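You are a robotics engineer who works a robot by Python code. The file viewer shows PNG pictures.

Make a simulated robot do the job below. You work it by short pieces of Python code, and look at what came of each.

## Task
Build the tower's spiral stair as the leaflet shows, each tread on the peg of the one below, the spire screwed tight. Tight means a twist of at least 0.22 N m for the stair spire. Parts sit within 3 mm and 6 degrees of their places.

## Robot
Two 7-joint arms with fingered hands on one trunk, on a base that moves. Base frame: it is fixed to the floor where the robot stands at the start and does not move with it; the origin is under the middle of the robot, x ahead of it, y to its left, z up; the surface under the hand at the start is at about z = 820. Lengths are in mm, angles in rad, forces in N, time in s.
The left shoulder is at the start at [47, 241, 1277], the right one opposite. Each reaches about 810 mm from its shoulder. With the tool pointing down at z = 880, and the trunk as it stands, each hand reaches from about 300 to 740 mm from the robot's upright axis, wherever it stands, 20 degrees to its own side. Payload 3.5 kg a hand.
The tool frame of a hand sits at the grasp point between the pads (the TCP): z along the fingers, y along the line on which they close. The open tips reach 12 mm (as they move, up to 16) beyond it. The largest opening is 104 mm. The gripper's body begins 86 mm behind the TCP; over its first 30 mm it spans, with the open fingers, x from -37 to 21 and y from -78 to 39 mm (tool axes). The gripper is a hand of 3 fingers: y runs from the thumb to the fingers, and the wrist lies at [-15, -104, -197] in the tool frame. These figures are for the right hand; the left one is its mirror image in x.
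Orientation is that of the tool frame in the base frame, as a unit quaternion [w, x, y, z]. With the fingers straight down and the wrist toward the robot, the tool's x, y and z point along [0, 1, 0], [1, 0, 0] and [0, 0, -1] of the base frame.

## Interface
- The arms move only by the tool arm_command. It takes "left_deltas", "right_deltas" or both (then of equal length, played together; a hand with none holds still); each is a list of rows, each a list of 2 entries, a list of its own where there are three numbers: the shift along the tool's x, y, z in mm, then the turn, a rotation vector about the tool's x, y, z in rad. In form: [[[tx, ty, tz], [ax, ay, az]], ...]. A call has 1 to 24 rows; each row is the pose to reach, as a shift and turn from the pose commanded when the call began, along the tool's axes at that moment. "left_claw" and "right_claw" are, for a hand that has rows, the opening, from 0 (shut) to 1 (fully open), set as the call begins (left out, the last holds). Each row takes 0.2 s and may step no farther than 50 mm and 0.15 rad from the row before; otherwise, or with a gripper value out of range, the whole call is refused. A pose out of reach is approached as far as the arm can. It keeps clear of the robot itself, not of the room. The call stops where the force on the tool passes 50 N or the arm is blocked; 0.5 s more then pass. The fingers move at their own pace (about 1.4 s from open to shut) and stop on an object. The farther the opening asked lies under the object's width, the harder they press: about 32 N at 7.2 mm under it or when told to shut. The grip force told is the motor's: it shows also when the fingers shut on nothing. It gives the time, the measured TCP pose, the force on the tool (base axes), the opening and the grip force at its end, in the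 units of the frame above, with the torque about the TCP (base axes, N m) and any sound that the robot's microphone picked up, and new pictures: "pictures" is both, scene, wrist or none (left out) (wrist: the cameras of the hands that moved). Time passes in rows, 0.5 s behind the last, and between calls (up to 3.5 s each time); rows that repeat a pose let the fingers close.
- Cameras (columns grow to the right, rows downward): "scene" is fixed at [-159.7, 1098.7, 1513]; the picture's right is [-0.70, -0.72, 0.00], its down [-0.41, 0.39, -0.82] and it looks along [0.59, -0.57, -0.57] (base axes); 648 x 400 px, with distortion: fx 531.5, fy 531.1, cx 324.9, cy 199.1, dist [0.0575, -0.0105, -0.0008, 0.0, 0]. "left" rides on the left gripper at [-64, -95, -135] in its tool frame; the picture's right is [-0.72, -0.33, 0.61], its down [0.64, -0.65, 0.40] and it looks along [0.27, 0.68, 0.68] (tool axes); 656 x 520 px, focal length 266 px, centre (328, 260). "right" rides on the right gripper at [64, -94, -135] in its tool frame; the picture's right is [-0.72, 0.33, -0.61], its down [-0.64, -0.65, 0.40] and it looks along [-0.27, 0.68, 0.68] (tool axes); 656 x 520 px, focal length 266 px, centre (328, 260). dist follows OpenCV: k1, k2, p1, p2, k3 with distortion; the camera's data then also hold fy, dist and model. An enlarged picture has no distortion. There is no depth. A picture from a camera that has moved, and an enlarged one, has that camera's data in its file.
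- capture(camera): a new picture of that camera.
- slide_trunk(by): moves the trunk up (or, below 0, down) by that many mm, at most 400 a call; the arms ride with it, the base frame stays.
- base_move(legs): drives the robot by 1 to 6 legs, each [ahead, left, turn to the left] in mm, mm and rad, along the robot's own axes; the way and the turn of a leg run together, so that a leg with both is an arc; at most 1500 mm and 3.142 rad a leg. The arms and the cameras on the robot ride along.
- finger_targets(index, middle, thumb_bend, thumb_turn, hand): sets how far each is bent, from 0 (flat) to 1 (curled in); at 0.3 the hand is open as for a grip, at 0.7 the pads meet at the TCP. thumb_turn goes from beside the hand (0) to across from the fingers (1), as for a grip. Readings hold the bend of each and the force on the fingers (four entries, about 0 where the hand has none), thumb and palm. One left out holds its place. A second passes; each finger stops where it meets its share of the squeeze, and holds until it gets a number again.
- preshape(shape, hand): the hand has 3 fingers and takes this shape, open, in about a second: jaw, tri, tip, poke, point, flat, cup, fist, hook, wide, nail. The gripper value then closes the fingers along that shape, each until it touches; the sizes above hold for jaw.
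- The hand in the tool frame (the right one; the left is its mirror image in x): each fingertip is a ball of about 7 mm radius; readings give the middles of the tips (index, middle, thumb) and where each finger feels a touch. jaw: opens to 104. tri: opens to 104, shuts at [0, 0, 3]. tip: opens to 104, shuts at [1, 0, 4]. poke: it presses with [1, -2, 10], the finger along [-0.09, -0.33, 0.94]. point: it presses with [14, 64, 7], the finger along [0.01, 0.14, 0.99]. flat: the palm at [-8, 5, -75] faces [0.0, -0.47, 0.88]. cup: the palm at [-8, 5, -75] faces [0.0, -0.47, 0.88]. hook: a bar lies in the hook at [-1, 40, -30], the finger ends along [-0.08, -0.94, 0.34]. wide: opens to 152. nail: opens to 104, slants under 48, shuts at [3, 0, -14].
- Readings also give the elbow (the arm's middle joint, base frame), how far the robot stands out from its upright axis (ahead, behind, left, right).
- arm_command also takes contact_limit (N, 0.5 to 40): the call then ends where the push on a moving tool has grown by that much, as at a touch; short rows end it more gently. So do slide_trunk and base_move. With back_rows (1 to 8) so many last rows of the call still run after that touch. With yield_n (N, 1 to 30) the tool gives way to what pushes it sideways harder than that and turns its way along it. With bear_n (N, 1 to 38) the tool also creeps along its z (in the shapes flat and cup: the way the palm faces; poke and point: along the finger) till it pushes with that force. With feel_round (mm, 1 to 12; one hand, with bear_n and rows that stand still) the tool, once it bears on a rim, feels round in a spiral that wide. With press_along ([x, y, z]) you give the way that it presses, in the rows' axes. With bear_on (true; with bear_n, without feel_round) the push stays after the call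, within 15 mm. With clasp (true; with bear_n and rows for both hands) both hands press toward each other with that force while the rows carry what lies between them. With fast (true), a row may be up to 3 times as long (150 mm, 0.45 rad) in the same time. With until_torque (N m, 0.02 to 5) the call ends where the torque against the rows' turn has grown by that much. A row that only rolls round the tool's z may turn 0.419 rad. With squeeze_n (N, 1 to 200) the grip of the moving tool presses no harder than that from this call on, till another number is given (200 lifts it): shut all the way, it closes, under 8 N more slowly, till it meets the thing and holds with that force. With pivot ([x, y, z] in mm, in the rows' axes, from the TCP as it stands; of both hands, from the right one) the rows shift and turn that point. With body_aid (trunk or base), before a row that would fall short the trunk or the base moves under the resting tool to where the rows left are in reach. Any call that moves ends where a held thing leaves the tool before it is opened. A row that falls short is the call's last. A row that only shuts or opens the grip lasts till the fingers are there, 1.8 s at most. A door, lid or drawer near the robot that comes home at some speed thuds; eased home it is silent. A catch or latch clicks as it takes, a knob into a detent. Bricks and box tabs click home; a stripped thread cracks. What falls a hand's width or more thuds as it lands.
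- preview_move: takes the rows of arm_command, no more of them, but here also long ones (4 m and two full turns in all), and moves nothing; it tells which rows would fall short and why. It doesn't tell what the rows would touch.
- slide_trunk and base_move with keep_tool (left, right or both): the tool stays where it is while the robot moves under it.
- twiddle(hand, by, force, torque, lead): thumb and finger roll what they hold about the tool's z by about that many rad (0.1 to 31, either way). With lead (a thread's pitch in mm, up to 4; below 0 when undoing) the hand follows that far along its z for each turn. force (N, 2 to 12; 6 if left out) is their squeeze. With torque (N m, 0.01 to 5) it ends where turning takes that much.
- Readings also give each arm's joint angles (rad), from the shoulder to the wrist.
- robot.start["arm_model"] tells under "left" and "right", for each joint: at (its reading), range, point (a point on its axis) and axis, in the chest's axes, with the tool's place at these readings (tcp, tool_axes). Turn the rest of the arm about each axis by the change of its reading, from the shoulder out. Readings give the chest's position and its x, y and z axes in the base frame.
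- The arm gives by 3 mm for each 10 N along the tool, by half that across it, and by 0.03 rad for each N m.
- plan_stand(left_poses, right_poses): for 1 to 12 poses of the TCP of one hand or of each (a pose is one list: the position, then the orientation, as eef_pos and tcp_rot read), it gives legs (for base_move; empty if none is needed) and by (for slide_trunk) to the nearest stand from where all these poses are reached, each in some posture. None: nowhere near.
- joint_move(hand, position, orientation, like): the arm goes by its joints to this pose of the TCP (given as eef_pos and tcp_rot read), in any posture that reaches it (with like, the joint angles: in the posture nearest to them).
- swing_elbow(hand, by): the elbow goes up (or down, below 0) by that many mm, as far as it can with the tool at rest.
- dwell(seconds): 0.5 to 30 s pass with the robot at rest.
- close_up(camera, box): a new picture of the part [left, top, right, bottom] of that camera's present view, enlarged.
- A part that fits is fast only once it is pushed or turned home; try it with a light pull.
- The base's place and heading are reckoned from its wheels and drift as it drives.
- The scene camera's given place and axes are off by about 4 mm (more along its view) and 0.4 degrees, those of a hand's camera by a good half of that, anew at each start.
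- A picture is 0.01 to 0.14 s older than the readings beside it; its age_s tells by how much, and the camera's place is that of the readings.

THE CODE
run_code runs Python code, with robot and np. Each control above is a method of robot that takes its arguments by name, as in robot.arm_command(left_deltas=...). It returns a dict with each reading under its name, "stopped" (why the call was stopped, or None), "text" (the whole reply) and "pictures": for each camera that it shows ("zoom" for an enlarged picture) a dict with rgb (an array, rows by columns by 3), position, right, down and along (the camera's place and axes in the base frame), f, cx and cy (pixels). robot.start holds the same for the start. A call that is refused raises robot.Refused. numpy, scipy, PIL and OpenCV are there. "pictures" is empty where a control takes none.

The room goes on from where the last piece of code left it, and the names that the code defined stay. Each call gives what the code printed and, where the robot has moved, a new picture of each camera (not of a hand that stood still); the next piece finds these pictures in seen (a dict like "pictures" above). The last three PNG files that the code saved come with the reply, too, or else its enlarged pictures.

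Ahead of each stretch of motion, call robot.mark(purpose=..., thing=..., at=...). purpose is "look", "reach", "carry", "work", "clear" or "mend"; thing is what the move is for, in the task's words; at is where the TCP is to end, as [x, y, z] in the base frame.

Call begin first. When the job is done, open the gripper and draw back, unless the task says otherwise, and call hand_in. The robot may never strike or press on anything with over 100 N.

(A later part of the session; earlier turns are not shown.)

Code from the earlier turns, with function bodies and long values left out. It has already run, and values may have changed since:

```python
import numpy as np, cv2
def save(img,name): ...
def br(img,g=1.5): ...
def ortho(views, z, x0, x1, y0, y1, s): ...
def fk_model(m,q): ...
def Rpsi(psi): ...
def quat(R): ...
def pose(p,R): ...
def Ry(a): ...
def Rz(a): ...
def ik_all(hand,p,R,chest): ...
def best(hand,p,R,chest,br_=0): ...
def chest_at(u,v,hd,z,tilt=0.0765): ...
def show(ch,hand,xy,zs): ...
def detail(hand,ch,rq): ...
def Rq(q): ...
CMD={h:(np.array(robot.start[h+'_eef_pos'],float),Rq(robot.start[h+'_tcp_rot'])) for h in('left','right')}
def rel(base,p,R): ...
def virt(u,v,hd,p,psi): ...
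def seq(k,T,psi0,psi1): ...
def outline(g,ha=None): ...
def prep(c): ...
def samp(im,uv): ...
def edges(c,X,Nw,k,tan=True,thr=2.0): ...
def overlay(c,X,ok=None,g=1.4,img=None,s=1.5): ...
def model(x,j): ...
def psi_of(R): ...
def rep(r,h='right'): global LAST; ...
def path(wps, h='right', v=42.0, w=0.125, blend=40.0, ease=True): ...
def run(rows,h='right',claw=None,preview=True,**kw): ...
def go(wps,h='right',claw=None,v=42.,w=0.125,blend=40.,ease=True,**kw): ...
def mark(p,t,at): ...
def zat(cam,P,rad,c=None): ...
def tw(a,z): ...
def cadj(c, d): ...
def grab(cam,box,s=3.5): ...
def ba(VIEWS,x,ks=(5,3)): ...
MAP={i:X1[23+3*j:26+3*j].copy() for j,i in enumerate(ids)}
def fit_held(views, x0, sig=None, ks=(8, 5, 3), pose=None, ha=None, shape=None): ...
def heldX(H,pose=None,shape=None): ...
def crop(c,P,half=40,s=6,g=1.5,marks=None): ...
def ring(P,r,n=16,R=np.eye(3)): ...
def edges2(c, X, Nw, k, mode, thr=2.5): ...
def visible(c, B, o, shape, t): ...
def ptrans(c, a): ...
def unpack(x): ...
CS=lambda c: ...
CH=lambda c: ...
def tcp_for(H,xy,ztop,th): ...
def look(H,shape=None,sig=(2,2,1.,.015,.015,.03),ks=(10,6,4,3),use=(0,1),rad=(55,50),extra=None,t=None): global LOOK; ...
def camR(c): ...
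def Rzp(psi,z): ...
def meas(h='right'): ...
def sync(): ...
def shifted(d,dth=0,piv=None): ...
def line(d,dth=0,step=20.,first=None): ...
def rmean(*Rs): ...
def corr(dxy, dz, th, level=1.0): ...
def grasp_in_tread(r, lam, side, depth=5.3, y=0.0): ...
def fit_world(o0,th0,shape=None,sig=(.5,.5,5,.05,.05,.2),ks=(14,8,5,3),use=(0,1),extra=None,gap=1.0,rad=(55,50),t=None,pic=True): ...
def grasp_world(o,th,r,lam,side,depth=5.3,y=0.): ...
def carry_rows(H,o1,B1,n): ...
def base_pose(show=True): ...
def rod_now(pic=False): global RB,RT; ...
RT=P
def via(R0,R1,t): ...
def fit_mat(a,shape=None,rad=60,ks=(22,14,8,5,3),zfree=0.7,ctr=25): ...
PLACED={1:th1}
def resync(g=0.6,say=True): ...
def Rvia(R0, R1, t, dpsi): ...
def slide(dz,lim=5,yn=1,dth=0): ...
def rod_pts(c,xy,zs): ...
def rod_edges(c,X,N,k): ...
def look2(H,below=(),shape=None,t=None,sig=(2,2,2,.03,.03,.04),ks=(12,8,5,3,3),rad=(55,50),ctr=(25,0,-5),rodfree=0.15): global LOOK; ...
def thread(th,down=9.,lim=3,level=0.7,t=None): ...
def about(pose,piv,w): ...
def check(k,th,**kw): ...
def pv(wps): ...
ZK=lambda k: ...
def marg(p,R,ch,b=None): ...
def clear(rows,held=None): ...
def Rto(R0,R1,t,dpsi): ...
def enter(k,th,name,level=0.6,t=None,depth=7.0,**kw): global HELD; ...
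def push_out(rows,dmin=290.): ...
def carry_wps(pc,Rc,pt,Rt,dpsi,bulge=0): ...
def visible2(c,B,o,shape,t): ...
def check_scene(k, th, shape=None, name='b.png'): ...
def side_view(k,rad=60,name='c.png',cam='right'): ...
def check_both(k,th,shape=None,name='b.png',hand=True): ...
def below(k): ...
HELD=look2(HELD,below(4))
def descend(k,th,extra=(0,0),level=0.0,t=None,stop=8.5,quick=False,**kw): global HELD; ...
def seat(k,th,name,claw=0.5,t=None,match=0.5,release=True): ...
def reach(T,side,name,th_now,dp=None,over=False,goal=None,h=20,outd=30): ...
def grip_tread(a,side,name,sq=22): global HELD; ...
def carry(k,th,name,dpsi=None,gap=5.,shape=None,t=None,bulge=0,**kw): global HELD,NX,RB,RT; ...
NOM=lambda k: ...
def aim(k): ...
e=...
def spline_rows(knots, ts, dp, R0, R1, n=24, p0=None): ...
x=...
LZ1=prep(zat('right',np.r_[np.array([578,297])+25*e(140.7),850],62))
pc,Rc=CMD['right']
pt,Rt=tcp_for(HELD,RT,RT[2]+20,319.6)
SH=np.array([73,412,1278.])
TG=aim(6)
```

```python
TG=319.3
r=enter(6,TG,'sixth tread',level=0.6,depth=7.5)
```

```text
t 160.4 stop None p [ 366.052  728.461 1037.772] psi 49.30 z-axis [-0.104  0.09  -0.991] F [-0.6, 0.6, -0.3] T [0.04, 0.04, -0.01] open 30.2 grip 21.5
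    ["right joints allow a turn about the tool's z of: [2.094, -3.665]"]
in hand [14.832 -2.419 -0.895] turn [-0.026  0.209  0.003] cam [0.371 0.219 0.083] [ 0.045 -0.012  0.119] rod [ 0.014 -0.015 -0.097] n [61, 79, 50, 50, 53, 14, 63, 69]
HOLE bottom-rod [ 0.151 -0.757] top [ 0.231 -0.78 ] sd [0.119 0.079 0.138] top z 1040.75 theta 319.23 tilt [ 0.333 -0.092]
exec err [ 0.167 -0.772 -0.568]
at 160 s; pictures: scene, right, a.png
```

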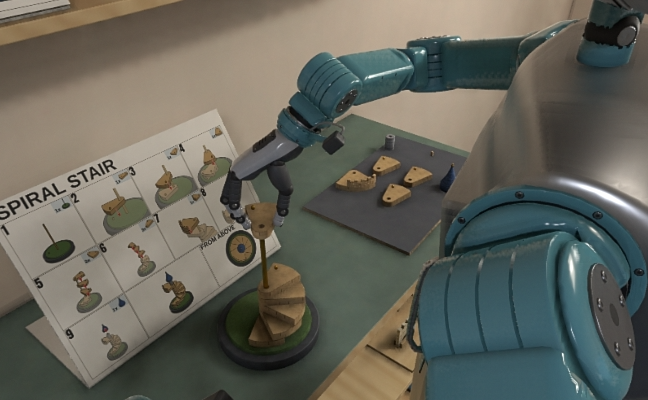

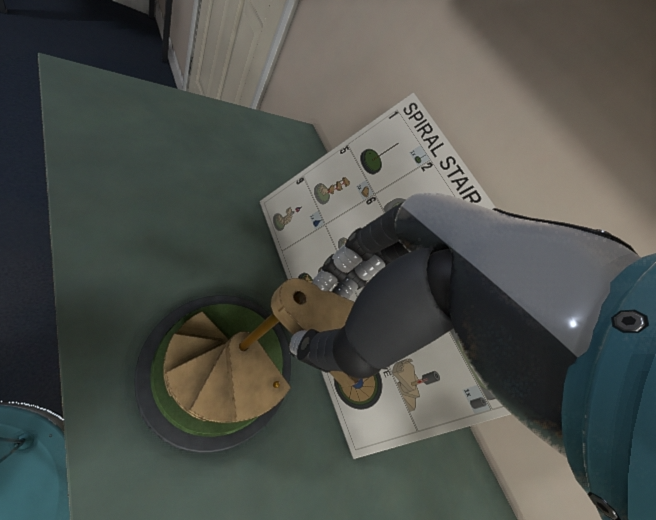

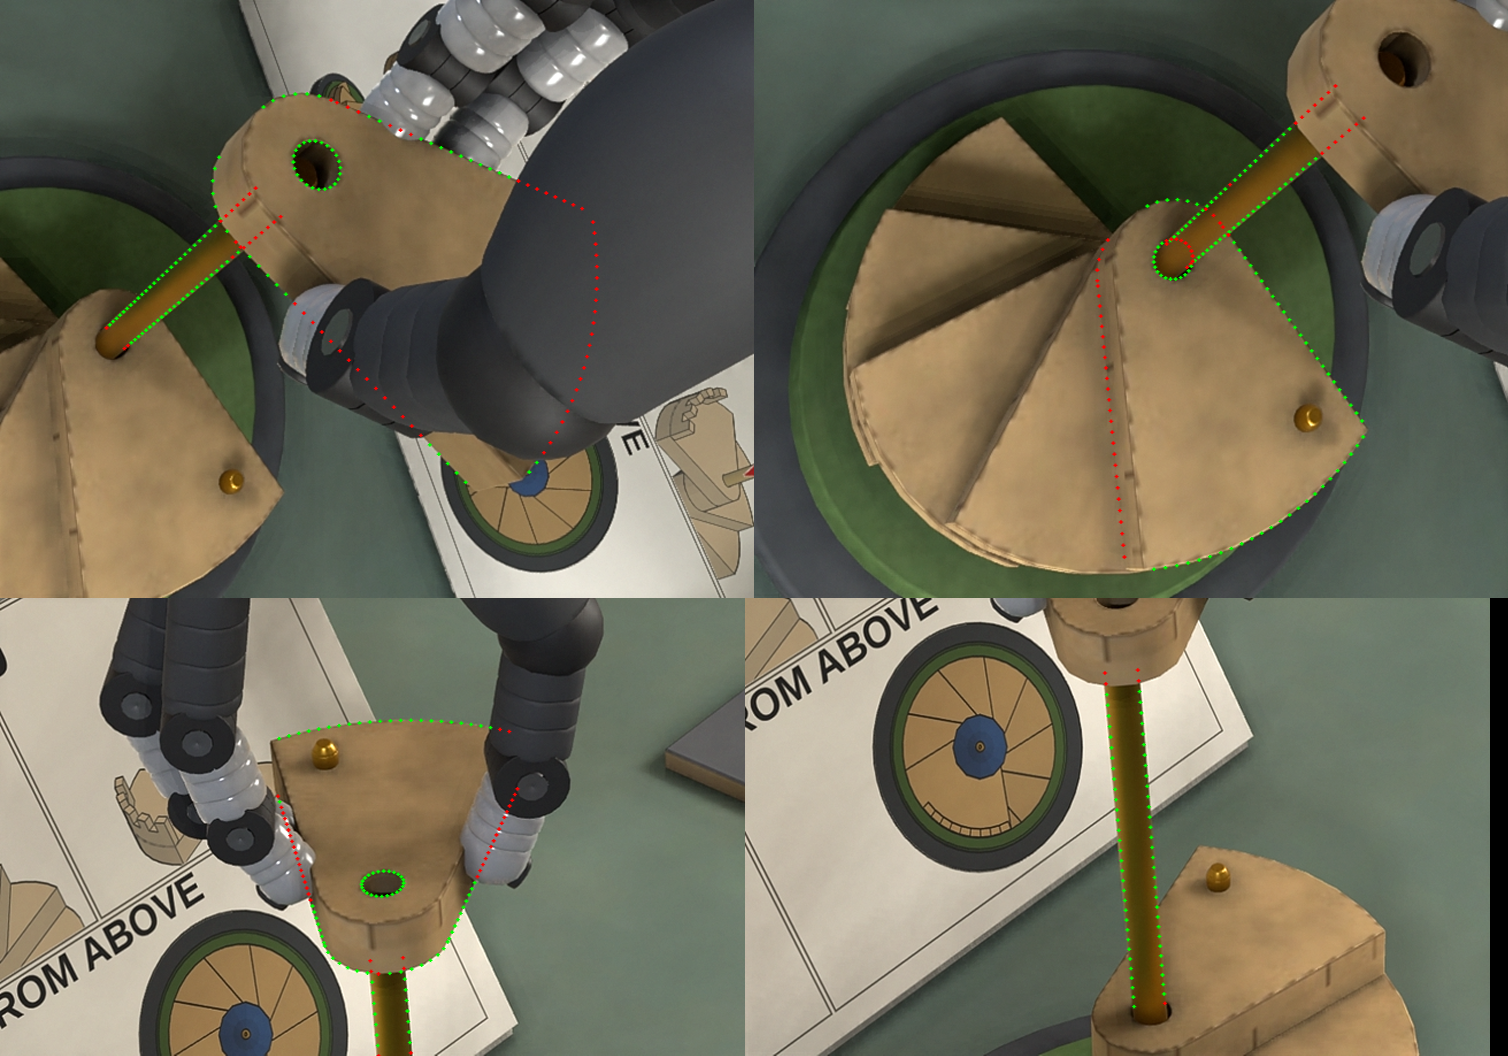

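```python
r=descend(6,TG,extra=(0.1,-0.1),stop=9.5)
```

```text
t 161.9 stop None p [ 366.     728.015 1031.851] psi 49.37 z-axis [-0.101  0.09  -0.991] F [-0.3, 0.6, -0.2] T [0.04, 0.01, 0.01] open 30.2 grip 22.1
    ["right joints allow a turn about the tool's z of: [2.094, -3.665]"]
t 166.0 stop None p [364.705 727.545 938.593] psi 49.27 z-axis [-0.104  0.092 -0.99 ] F [2.4, 1.0, 0.3] T [0.04, -0.02, -0.05] open 29.3 grip 22.1
    ["right joints allow a turn about the tool's z of: [2.269, -3.491]"]
[14.4, 7.5, 0.1, 0.0, 19.5, 0.1]
in hand [14.807 -1.623 -1.051] turn [-0.409  0.759 -0.905] cam [-0.004 -0.686  0.637] [ 0.083  0.08  -0.021] rod [-0.003 -0.003  0.006] n [36, 52, 36, 48, 27, 55, 54, 25]
HOLE bottom-rod [-0.491  0.055] top [-0.247 -0.033] sd [0.141 0.089 0.201] top z 941.77 theta 318.36 tilt [ 1.015 -0.367]
exec err [-0.981 -0.477  0.649]
at 166 s; pictures: scene, right, a.png
```

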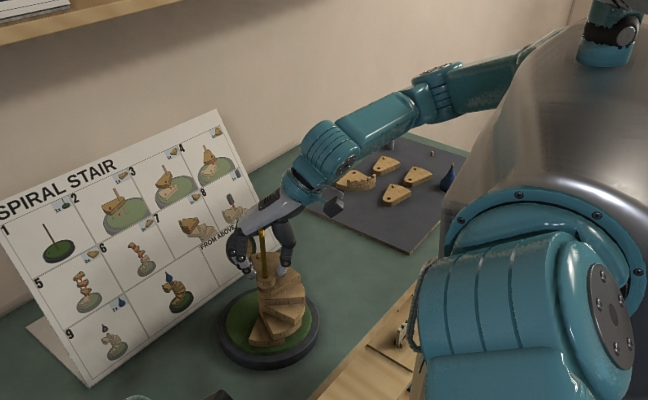

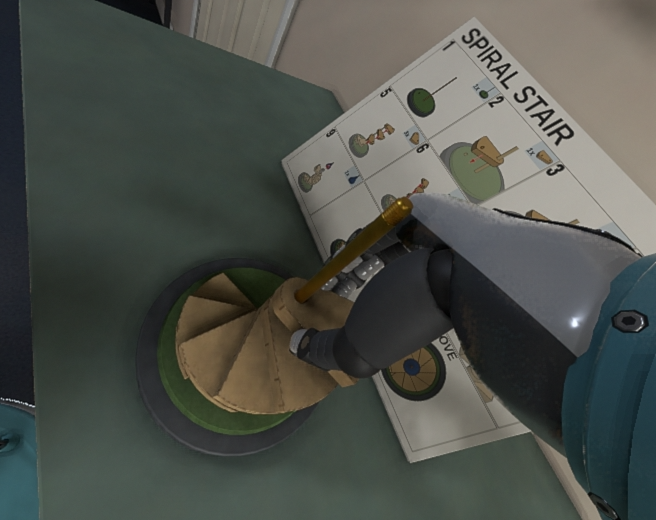

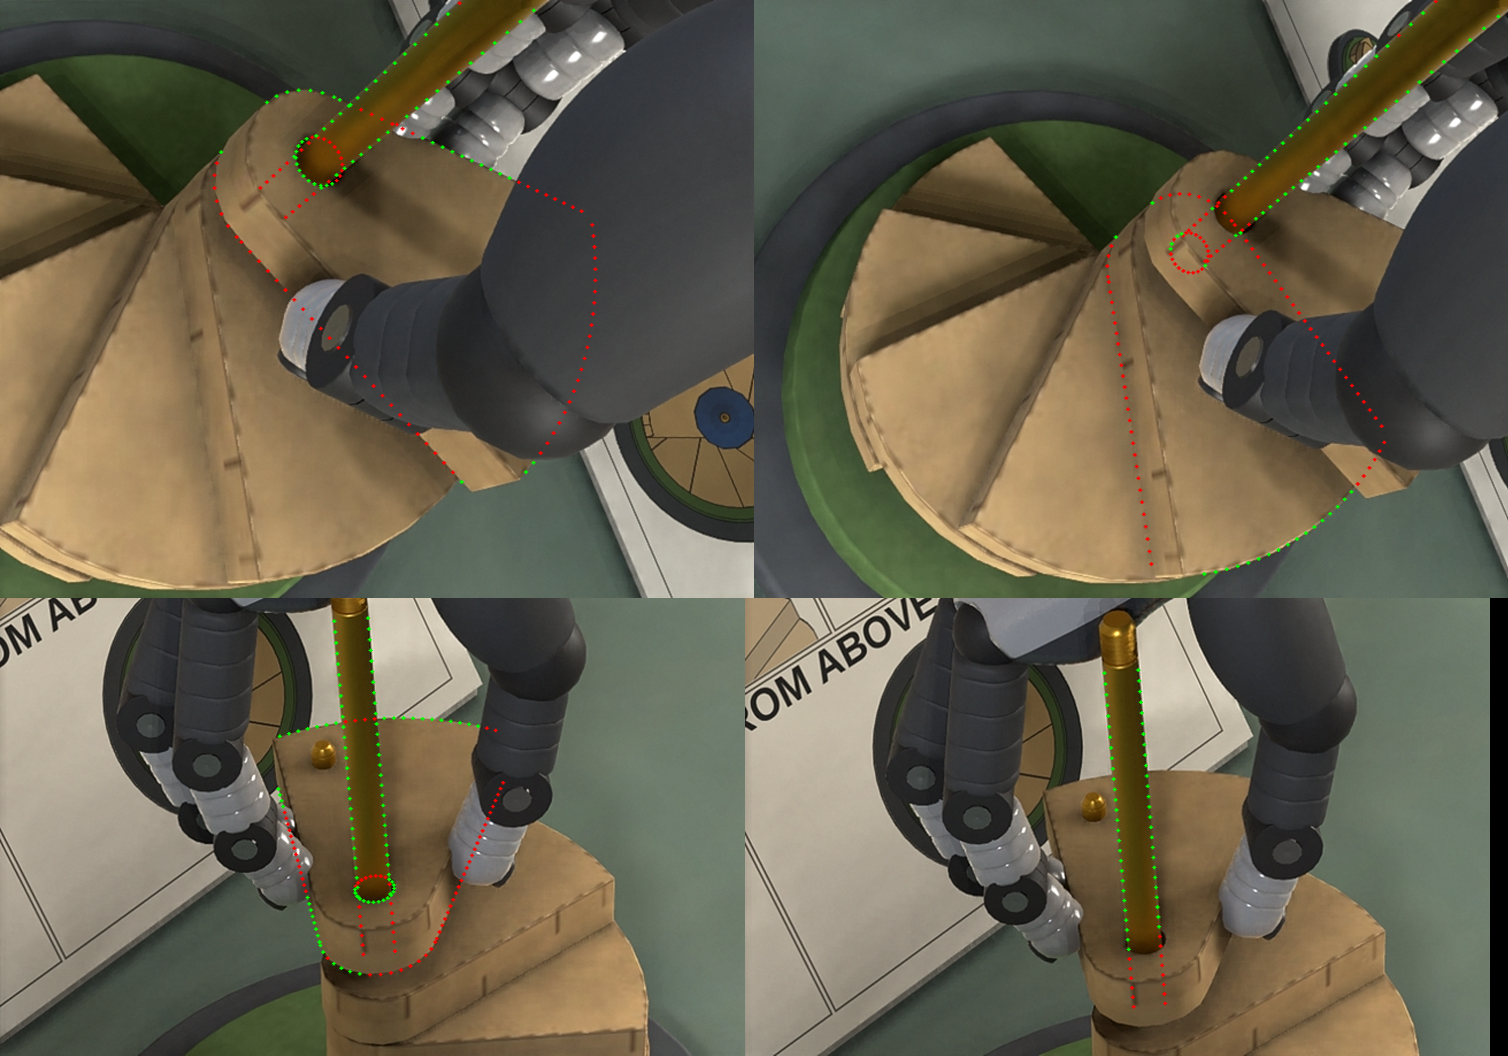

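```python
r=seat(6,TG,'sixth tread');PLACED[6]=TG
if r: print(r['right_finger forces'])
NX=check_both(6,TG)
```

```text
gaps [ 8.1  8.1  8.6 10.1  9.8] socket 9.6
t 167.2 stop None p [366.159 727.553 931.955] psi 50.12 z-axis [-0.094  0.115 -0.989] F [0.2, 0.2, -0.2] T [-0.04, 0.01, -0.01] open 29.2 grip 21.8
    ["right joints allow a turn about the tool's z of: [2.269, -3.491]"]
t 168.6 stop None p [366.19  727.622 931.835] psi 50.14 z-axis [-0.093  0.115 -0.989] F [0.3, -0.5, 0.3] T [0.0, 0.0, 0.0] open 52.3 grip 0.1
    ["right joints allow a turn about the tool's z of: [2.269, -3.491]"]
[0.0, 0.0, 0.1, 0.0, 0.1, 0.1]
tread 6 theta 319.25 step 35.29 hole above seat 3.88 socket 1.00 tilt [ 2.391 -2.574] n [81, 37] next 355.27
at 169 s; pictures: scene, right, b.png
```

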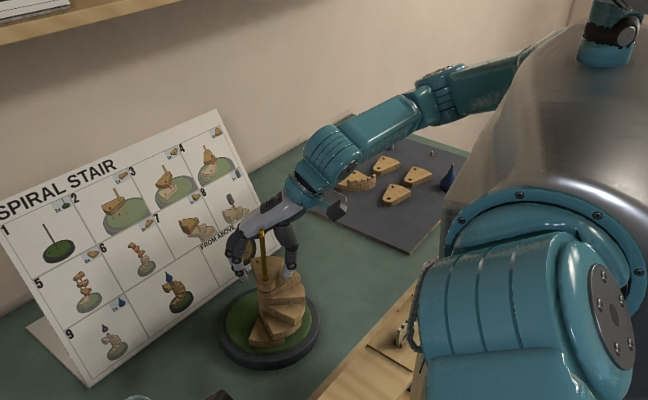

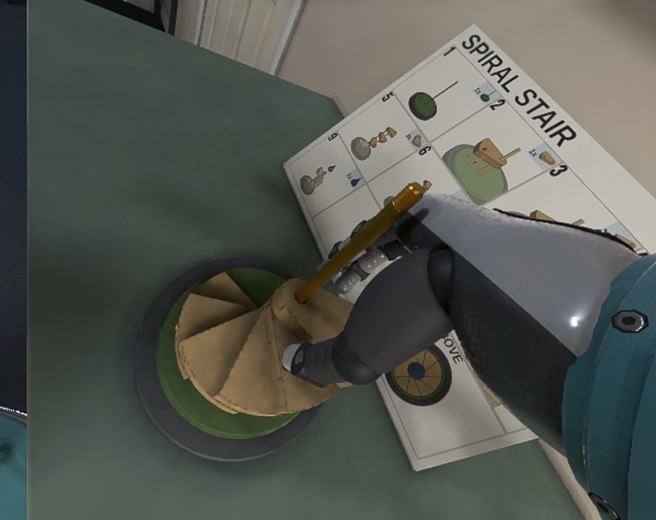

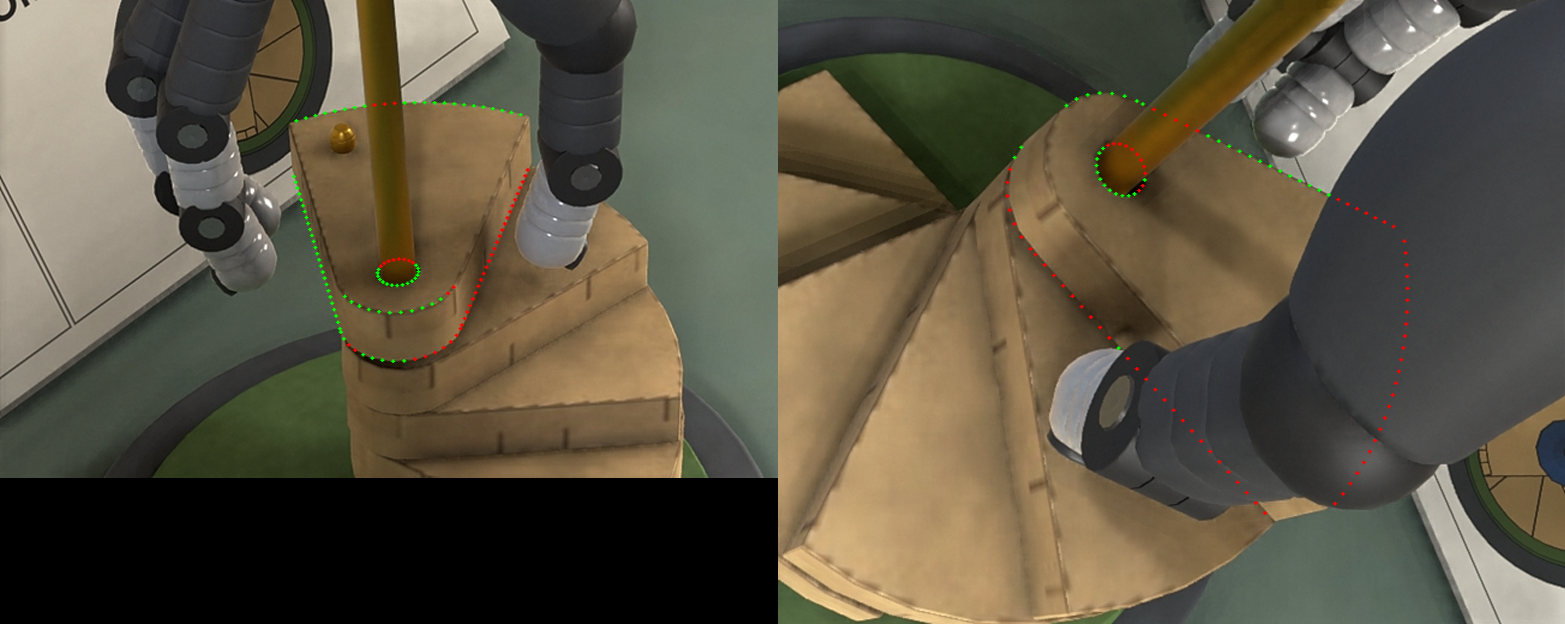

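```python
rows,pg,Rg=reach('5',-1,'seventh tread',319.3)
mark('reach','seventh tread',pg)
for p,R in rows: print(np.round(p),round(psi_of(R)))
```

```text
cmd err [ 0.139 -1.114  0.947] [ 0.028  0.156 -0.01 ]
15 turn -39
rod [  6   9  22  43  69 104 140 179 219 258 287 316 346 370 379] leaflet 109 spire 86
low [921 929 945 965 967 962 952 942 932 922 912 902 889 862 849]
[366. 728. 938.] 50
[370. 724. 951.] 50
[387. 705. 977.] 50
[397. 668. 980.] 48
[405. 628. 980.] 45
[412. 589. 974.] 42
[417. 550. 964.] 38
[423. 512. 955.] 34
[428. 473. 945.] 30
[434. 434. 935.] 26
[439. 396. 925.] 22
[445. 357. 915.] 18
[450. 321. 902.] 14
[452. 307. 876.] 12
[453. 302. 863.] 11
at 169 s; pictures: none, as the robot has not moved
```

```python
r=run(rows,claw=0.5)
if r: x=fit_mat(MAP['5'],zfree=1.0);NX=check_both(6,PLACED[6])
```

```text
t 172.0 stop None p [453.258 302.049 862.073] psi 11.49 z-axis [-0.037  0.153 -0.988] F [-0.1, 0.0, -0.5] T [0.02, 0.01, -0.02] open 52.3 grip 0.0
    ["right joints allow a turn about the tool's z of: [2.793, 0.0]"]
mat fit [448.595 316.826 -78.645 844.879] diff [-0.961 -2.665 -0.04   0.479] n 73 med 0.23
tread 6 theta 319.25 step 35.29 hole above seat 3.94 socket 1.06 tilt [ 2.435 -2.548] n [83] next 355.30
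at 172 s; pictures: scene, right, a.png, b.png
```

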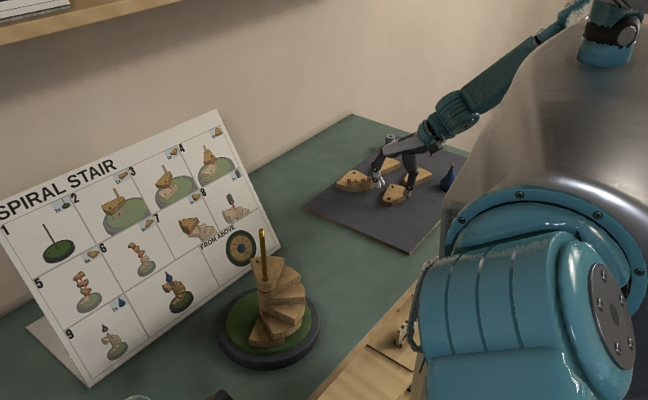

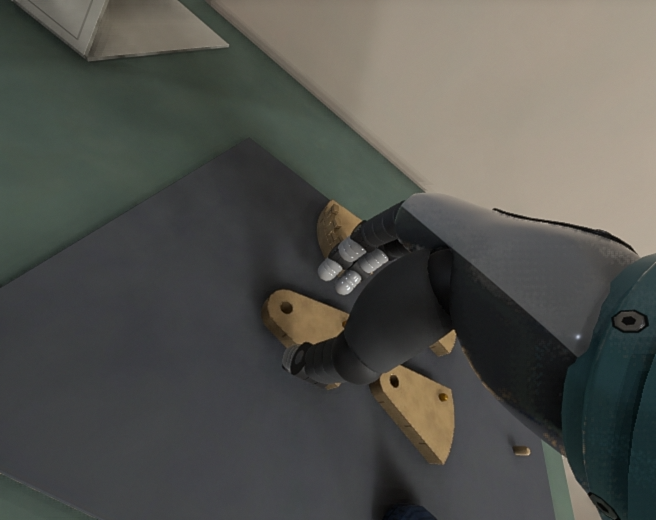

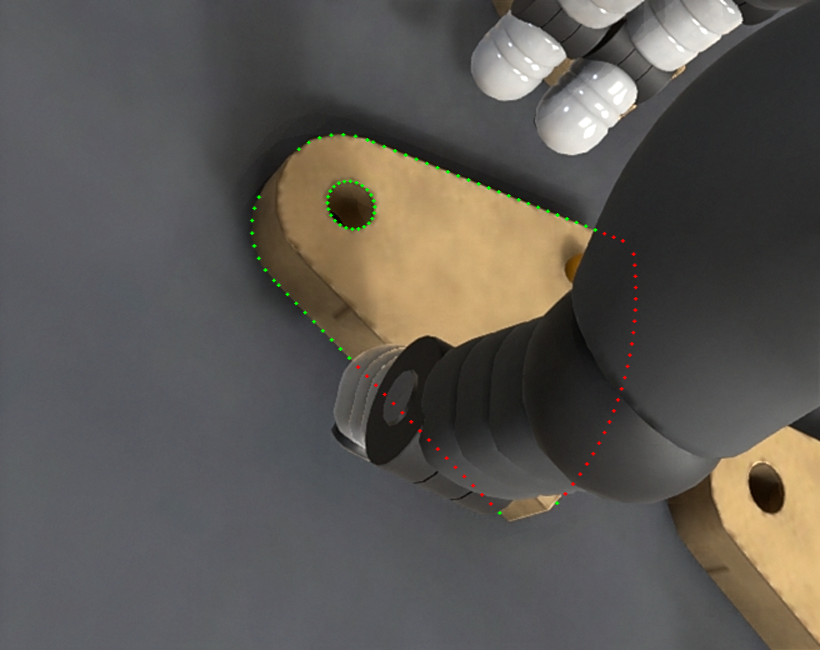

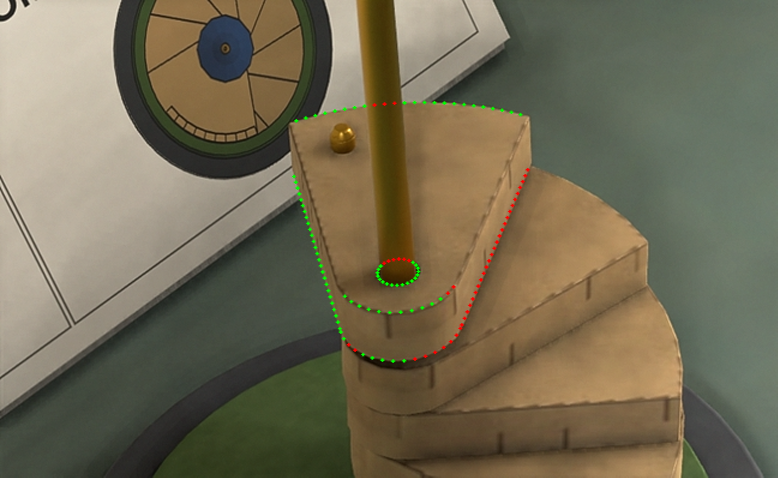

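```python
r=grip_tread(x,-1,'seventh tread')
ff=r['right_finger forces']
if min(ff[0],ff[1],ff[4])>3 and abs(HELD[0][0]-15.5)<2.5:
    r=carry(7,aim(7),'seventh tread');TG=aim(7);print(TG)
```

```text
cmd err [-0.275 -0.403 -0.87 ] [-0.051  0.353  0.151]
t 173.9 stop None p [452.394 301.028 843.256] psi 11.50 z-axis [-0.034  0.15  -0.988] F [0.3, -0.3, 1.6] T [-0.01, -0.05, 0.01] open 52.3 grip 0.0
    ["right joints allow a turn about the tool's z of: [2.793, 0.0]"]
down at [-0.537  0.719  0.263] [0.0, 1.7, 0.0, 0.0, 0.1, 0.0]
t 175.9 stop None p [454.664 301.946 840.813] psi 11.26 z-axis [-0.03   0.152 -0.988] F [0.4, 1.4, 1.3] T [0.01, -0.04, 0.01] open 30.2 grip 22.2
    ["right joints allow a turn about the tool's z of: [2.793, 0.0]"]
[13.9, 8.7, 0.0, 0.0, 21.1, 0.1] [[6.5, 18.5, 3.3], [-11.0, 24.1, 2.6], [0.8, -24.6, 3.2]]
in hand [16.078 -2.737 -0.427] turn [0.155 0.531 0.358] scene gap [0. 0. 0.] n [65, 0] med 0.26
hole-rod [  95.417 -419.917] scene [  95.417 -419.917] top z 843.73 theta -78.38 tilt deg [-0.081 -0.484]
rod tip [ 353.374  736.914 1034.957] moved [-0.101  0.073] err 0.064
   cmd err [0.801 1.064 1.064] [-0.127 -0.064 -0.072]
rod [383 382 372 350 330 297 260 220 181 143 109  79  45] leaflet 146 spire 69
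low [ 828  837  855  888  908  928  948  967  987 1006 1026 1044 1055]
t 179.6 stop None p [ 369.798  737.992 1051.829] psi 84.18 z-axis [-0.148  0.006 -0.989] F [0.2, -0.4, -1.1] T [-0.01, -0.02, -0.01] open 29.4 grip 21.7
    ["right joints allow a turn about the tool's z of: [3.316, -2.793]"]
16 [13.7, 7.0, 0.0, 0.0, 20.7, 0.0] [1.243, 0.564, -1.155, 1.84, 1.391, -1.19, 0.073]
tread 6 theta 319.30 step 35.33 hole above seat 3.93 socket 1.02 tilt [ 2.396 -2.605] n [83, 71] next 355.28
in hand [15.641 -2.479 -0.629] turn [-0.363  1.087 -0.591] cam [-0.164  0.112 -0.362] [0.137 0.215 0.078] rod [-0.002 -0.021 -0.054] n [68, 79, 49, 50, 49, 10, 55, 71]
HOLE bottom-rod [0.702 0.346] top [0.978 0.433] sd [0.096 0.113 0.129] top z 1055.33 theta 353.84 tilt [1.149 0.36 ]
354.6807250403172
at 180 s; pictures: scene, right, b.png, a.png
```

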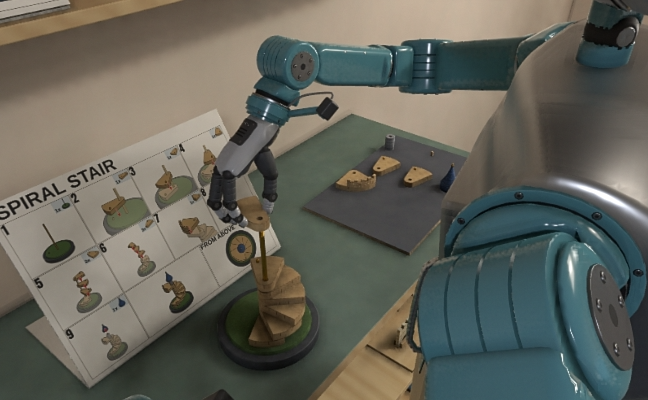

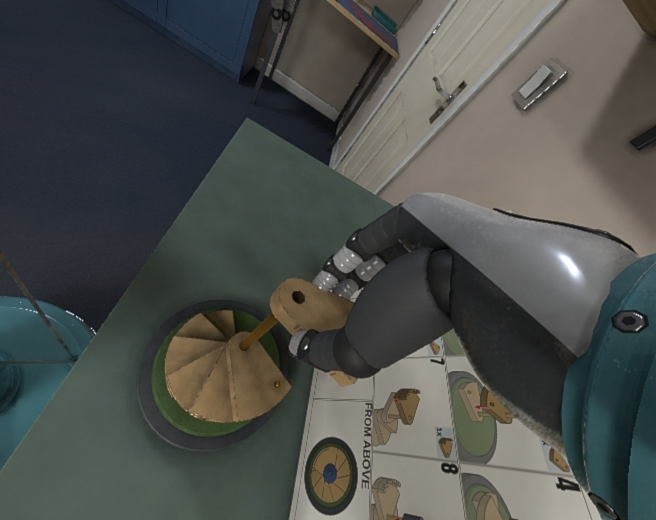

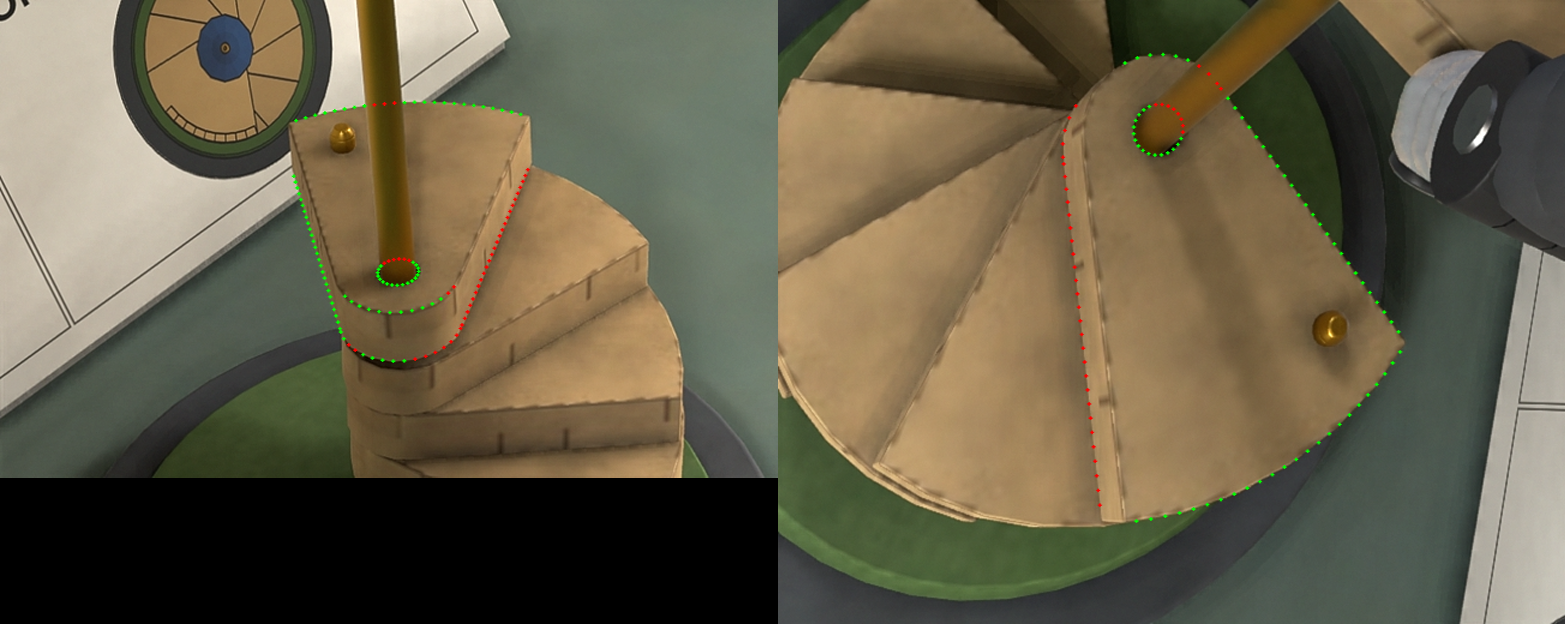

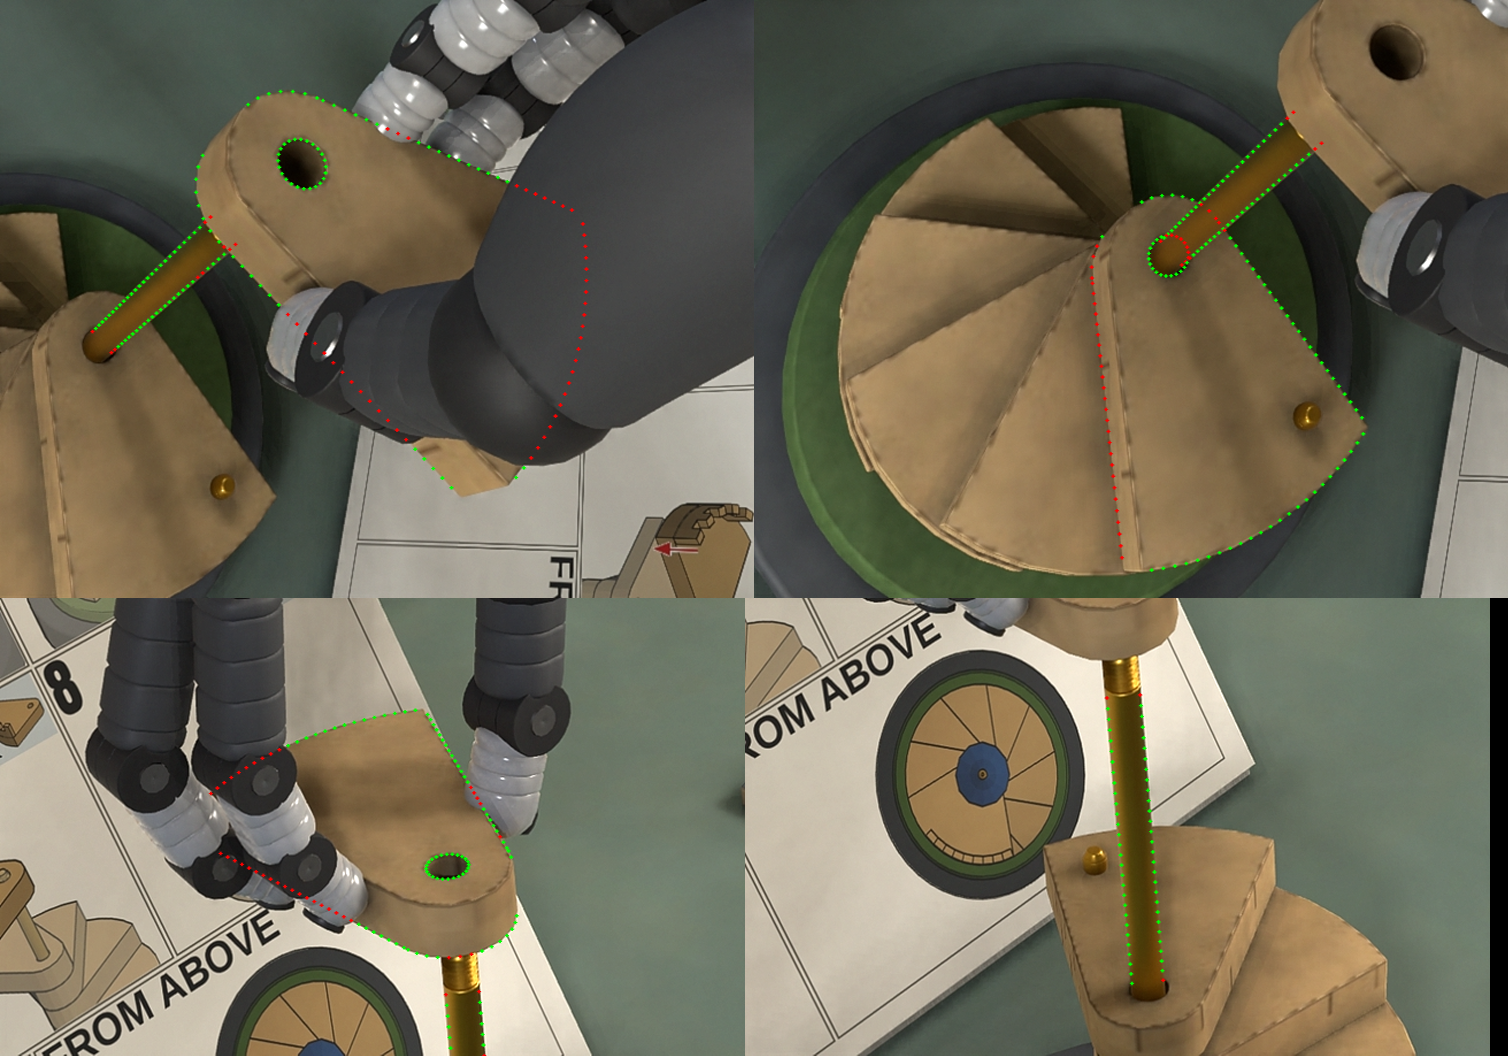

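```python
TG=355.0
r=enter(7,TG,'seventh tread',level=0.8,depth=7.5)
if not r['stopped'] and np.linalg.norm(LOOK['err'])<1.3:
    r=descend(7,TG,extra=(0.1,-0.1),stop=11)
```

```text
t 181.3 stop stopped in row 6 (right hand): the force on the tool changed by as much as was asked; the commanded pose now lies on the row's line, as far along as the tool got p [ 368.965  737.224 1044.988] psi 85.22 z-axis [-0.129  0.012 -0.992] F [0.3, -0.3, -0.2] T [-0.03, 0.03, -0.03] open 29.7 grip 22.0
    ["right joints allow a turn about the tool's z of: [2.967, -2.793]", "stopped in row 6 (right hand): the force on the tool changed by as much as was asked; the commanded pose now lies on the row's line, as far along as the tool got"]
in hand [15.596 -2.452 -0.673] turn [-0.138  0.116 -0.008] cam [-0.988  0.277  0.656] [0.153 0.132 0.098] rod [ 0.027 -0.036 -0.038] n [66, 79, 42, 44, 45, 15, 55, 70]
HOLE bottom-rod [-0.513 -0.303] top [-0.468 -0.298] sd [0.1   0.116 0.138] top z 1046.89 theta 354.93 tilt [0.188 0.02 ]
exec err [-0.524 -0.356  5.647]
at 181 s; pictures: scene, right, a.png
```

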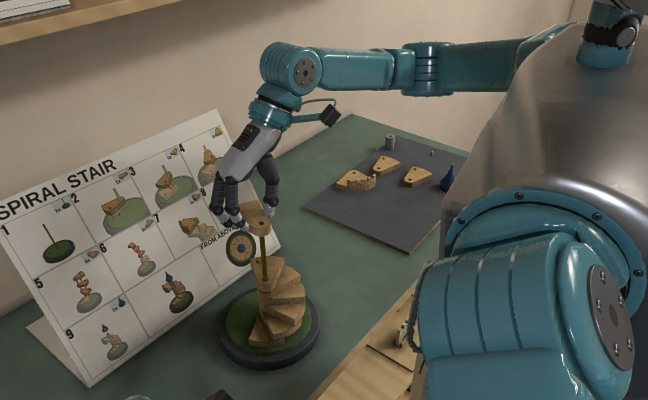

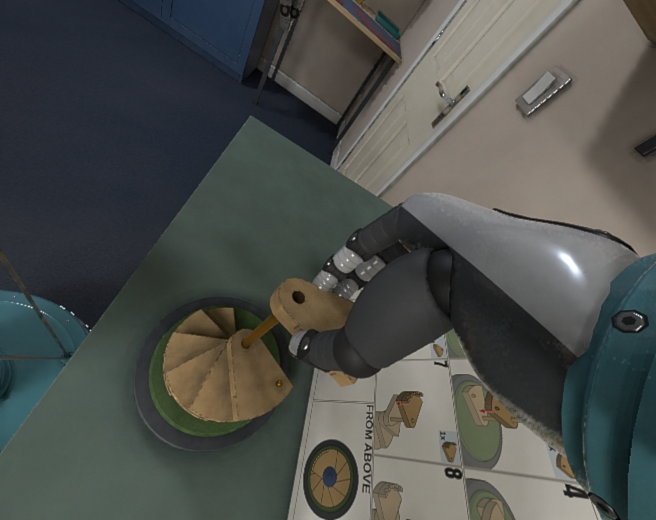

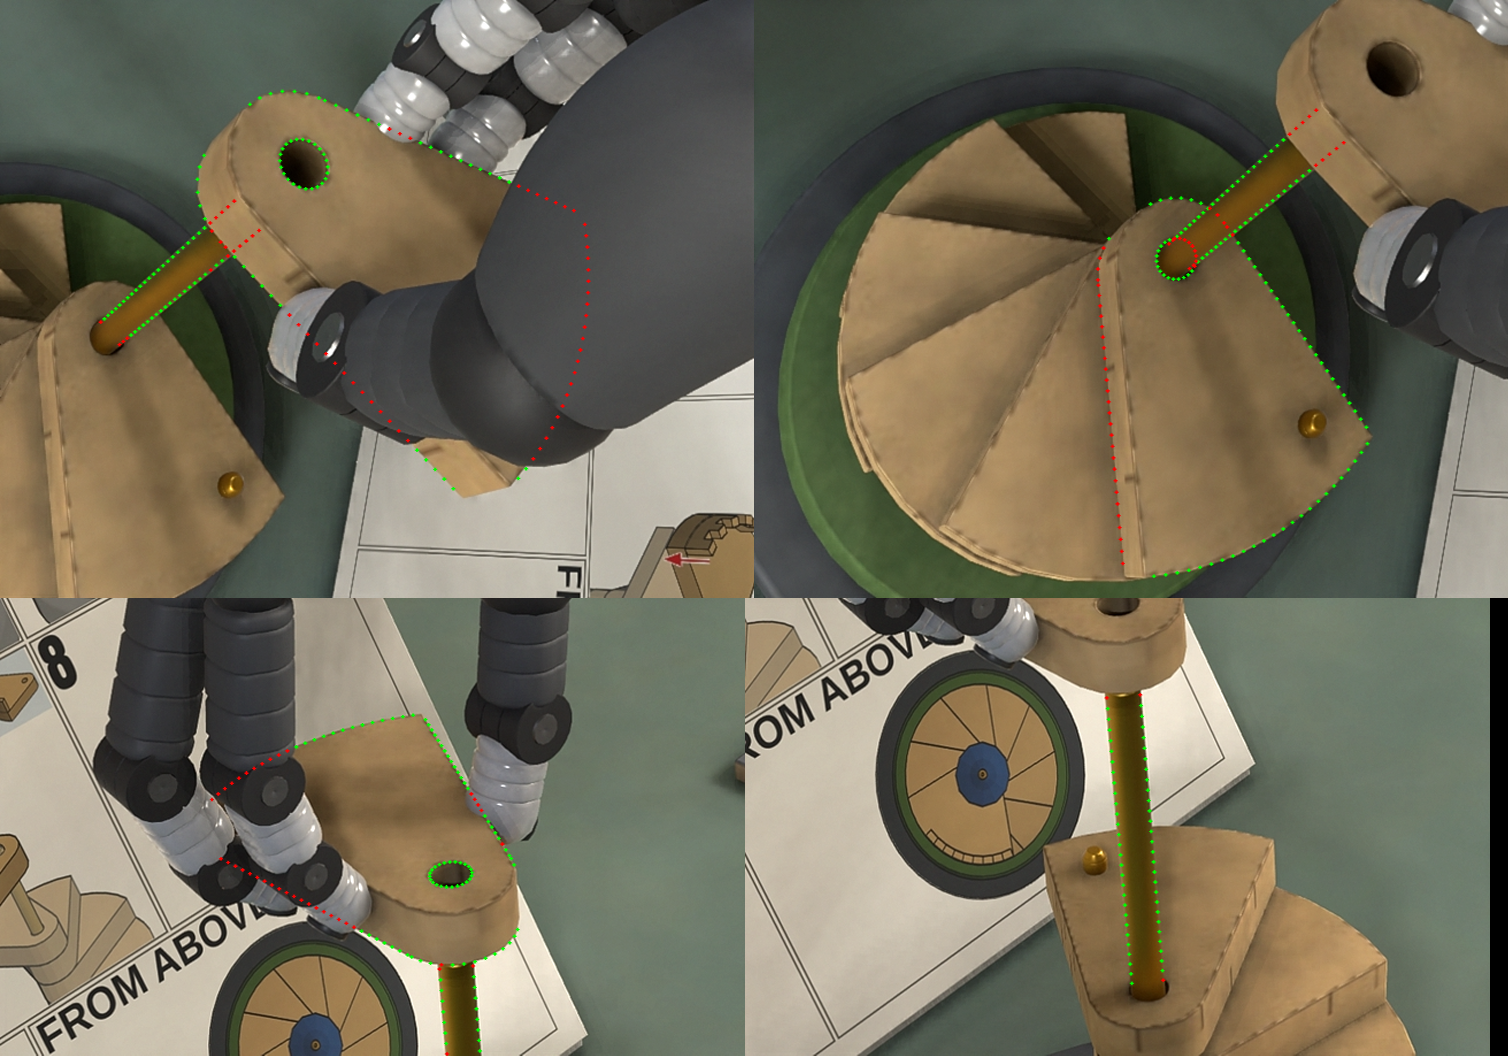

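```python
r=descend(7,TG,extra=(0.1,-0.1),stop=11)
```

```text
t 183.0 stop stopped in row 5 (right hand): the force on the tool changed by as much as was asked; the commanded pose now lies on the row's line, as far along as the tool got p [ 369.823  737.755 1035.481] psi 85.24 z-axis [-0.131  0.012 -0.991] F [-0.8, 0.4, 1.8] T [0.0, 0.02, 0.03] open 29.1 grip 22.2
    ["right joints allow a turn about the tool's z of: [2.967, -2.793]", "stopped in row 5 (right hand): the force on the tool changed by as much as was asked; the commanded pose now lies on the row's line, as far along as the tool got"]
[13.5, 7.6, 0.0, 0.0, 21.0, 0.1]
in hand [15.797 -3.077 -1.402] turn [-0.033  1.942  1.865] cam [-0.968 -0.28   0.185] [0.141 0.206 0.05 ] rod [ 0.006 -0.026 -0.032] n [66, 75, 39, 38, 40, 18, 51, 69]
HOLE bottom-rod [-0.424 -0.26 ] top [ 0.097 -0.286] sd [0.101 0.118 0.127] top z 1038.86 theta 356.81 tilt [ 2.164 -0.108]
exec err [ 0.093  0.423 81.769]
at 183 s; pictures: scene, right, a.png
```

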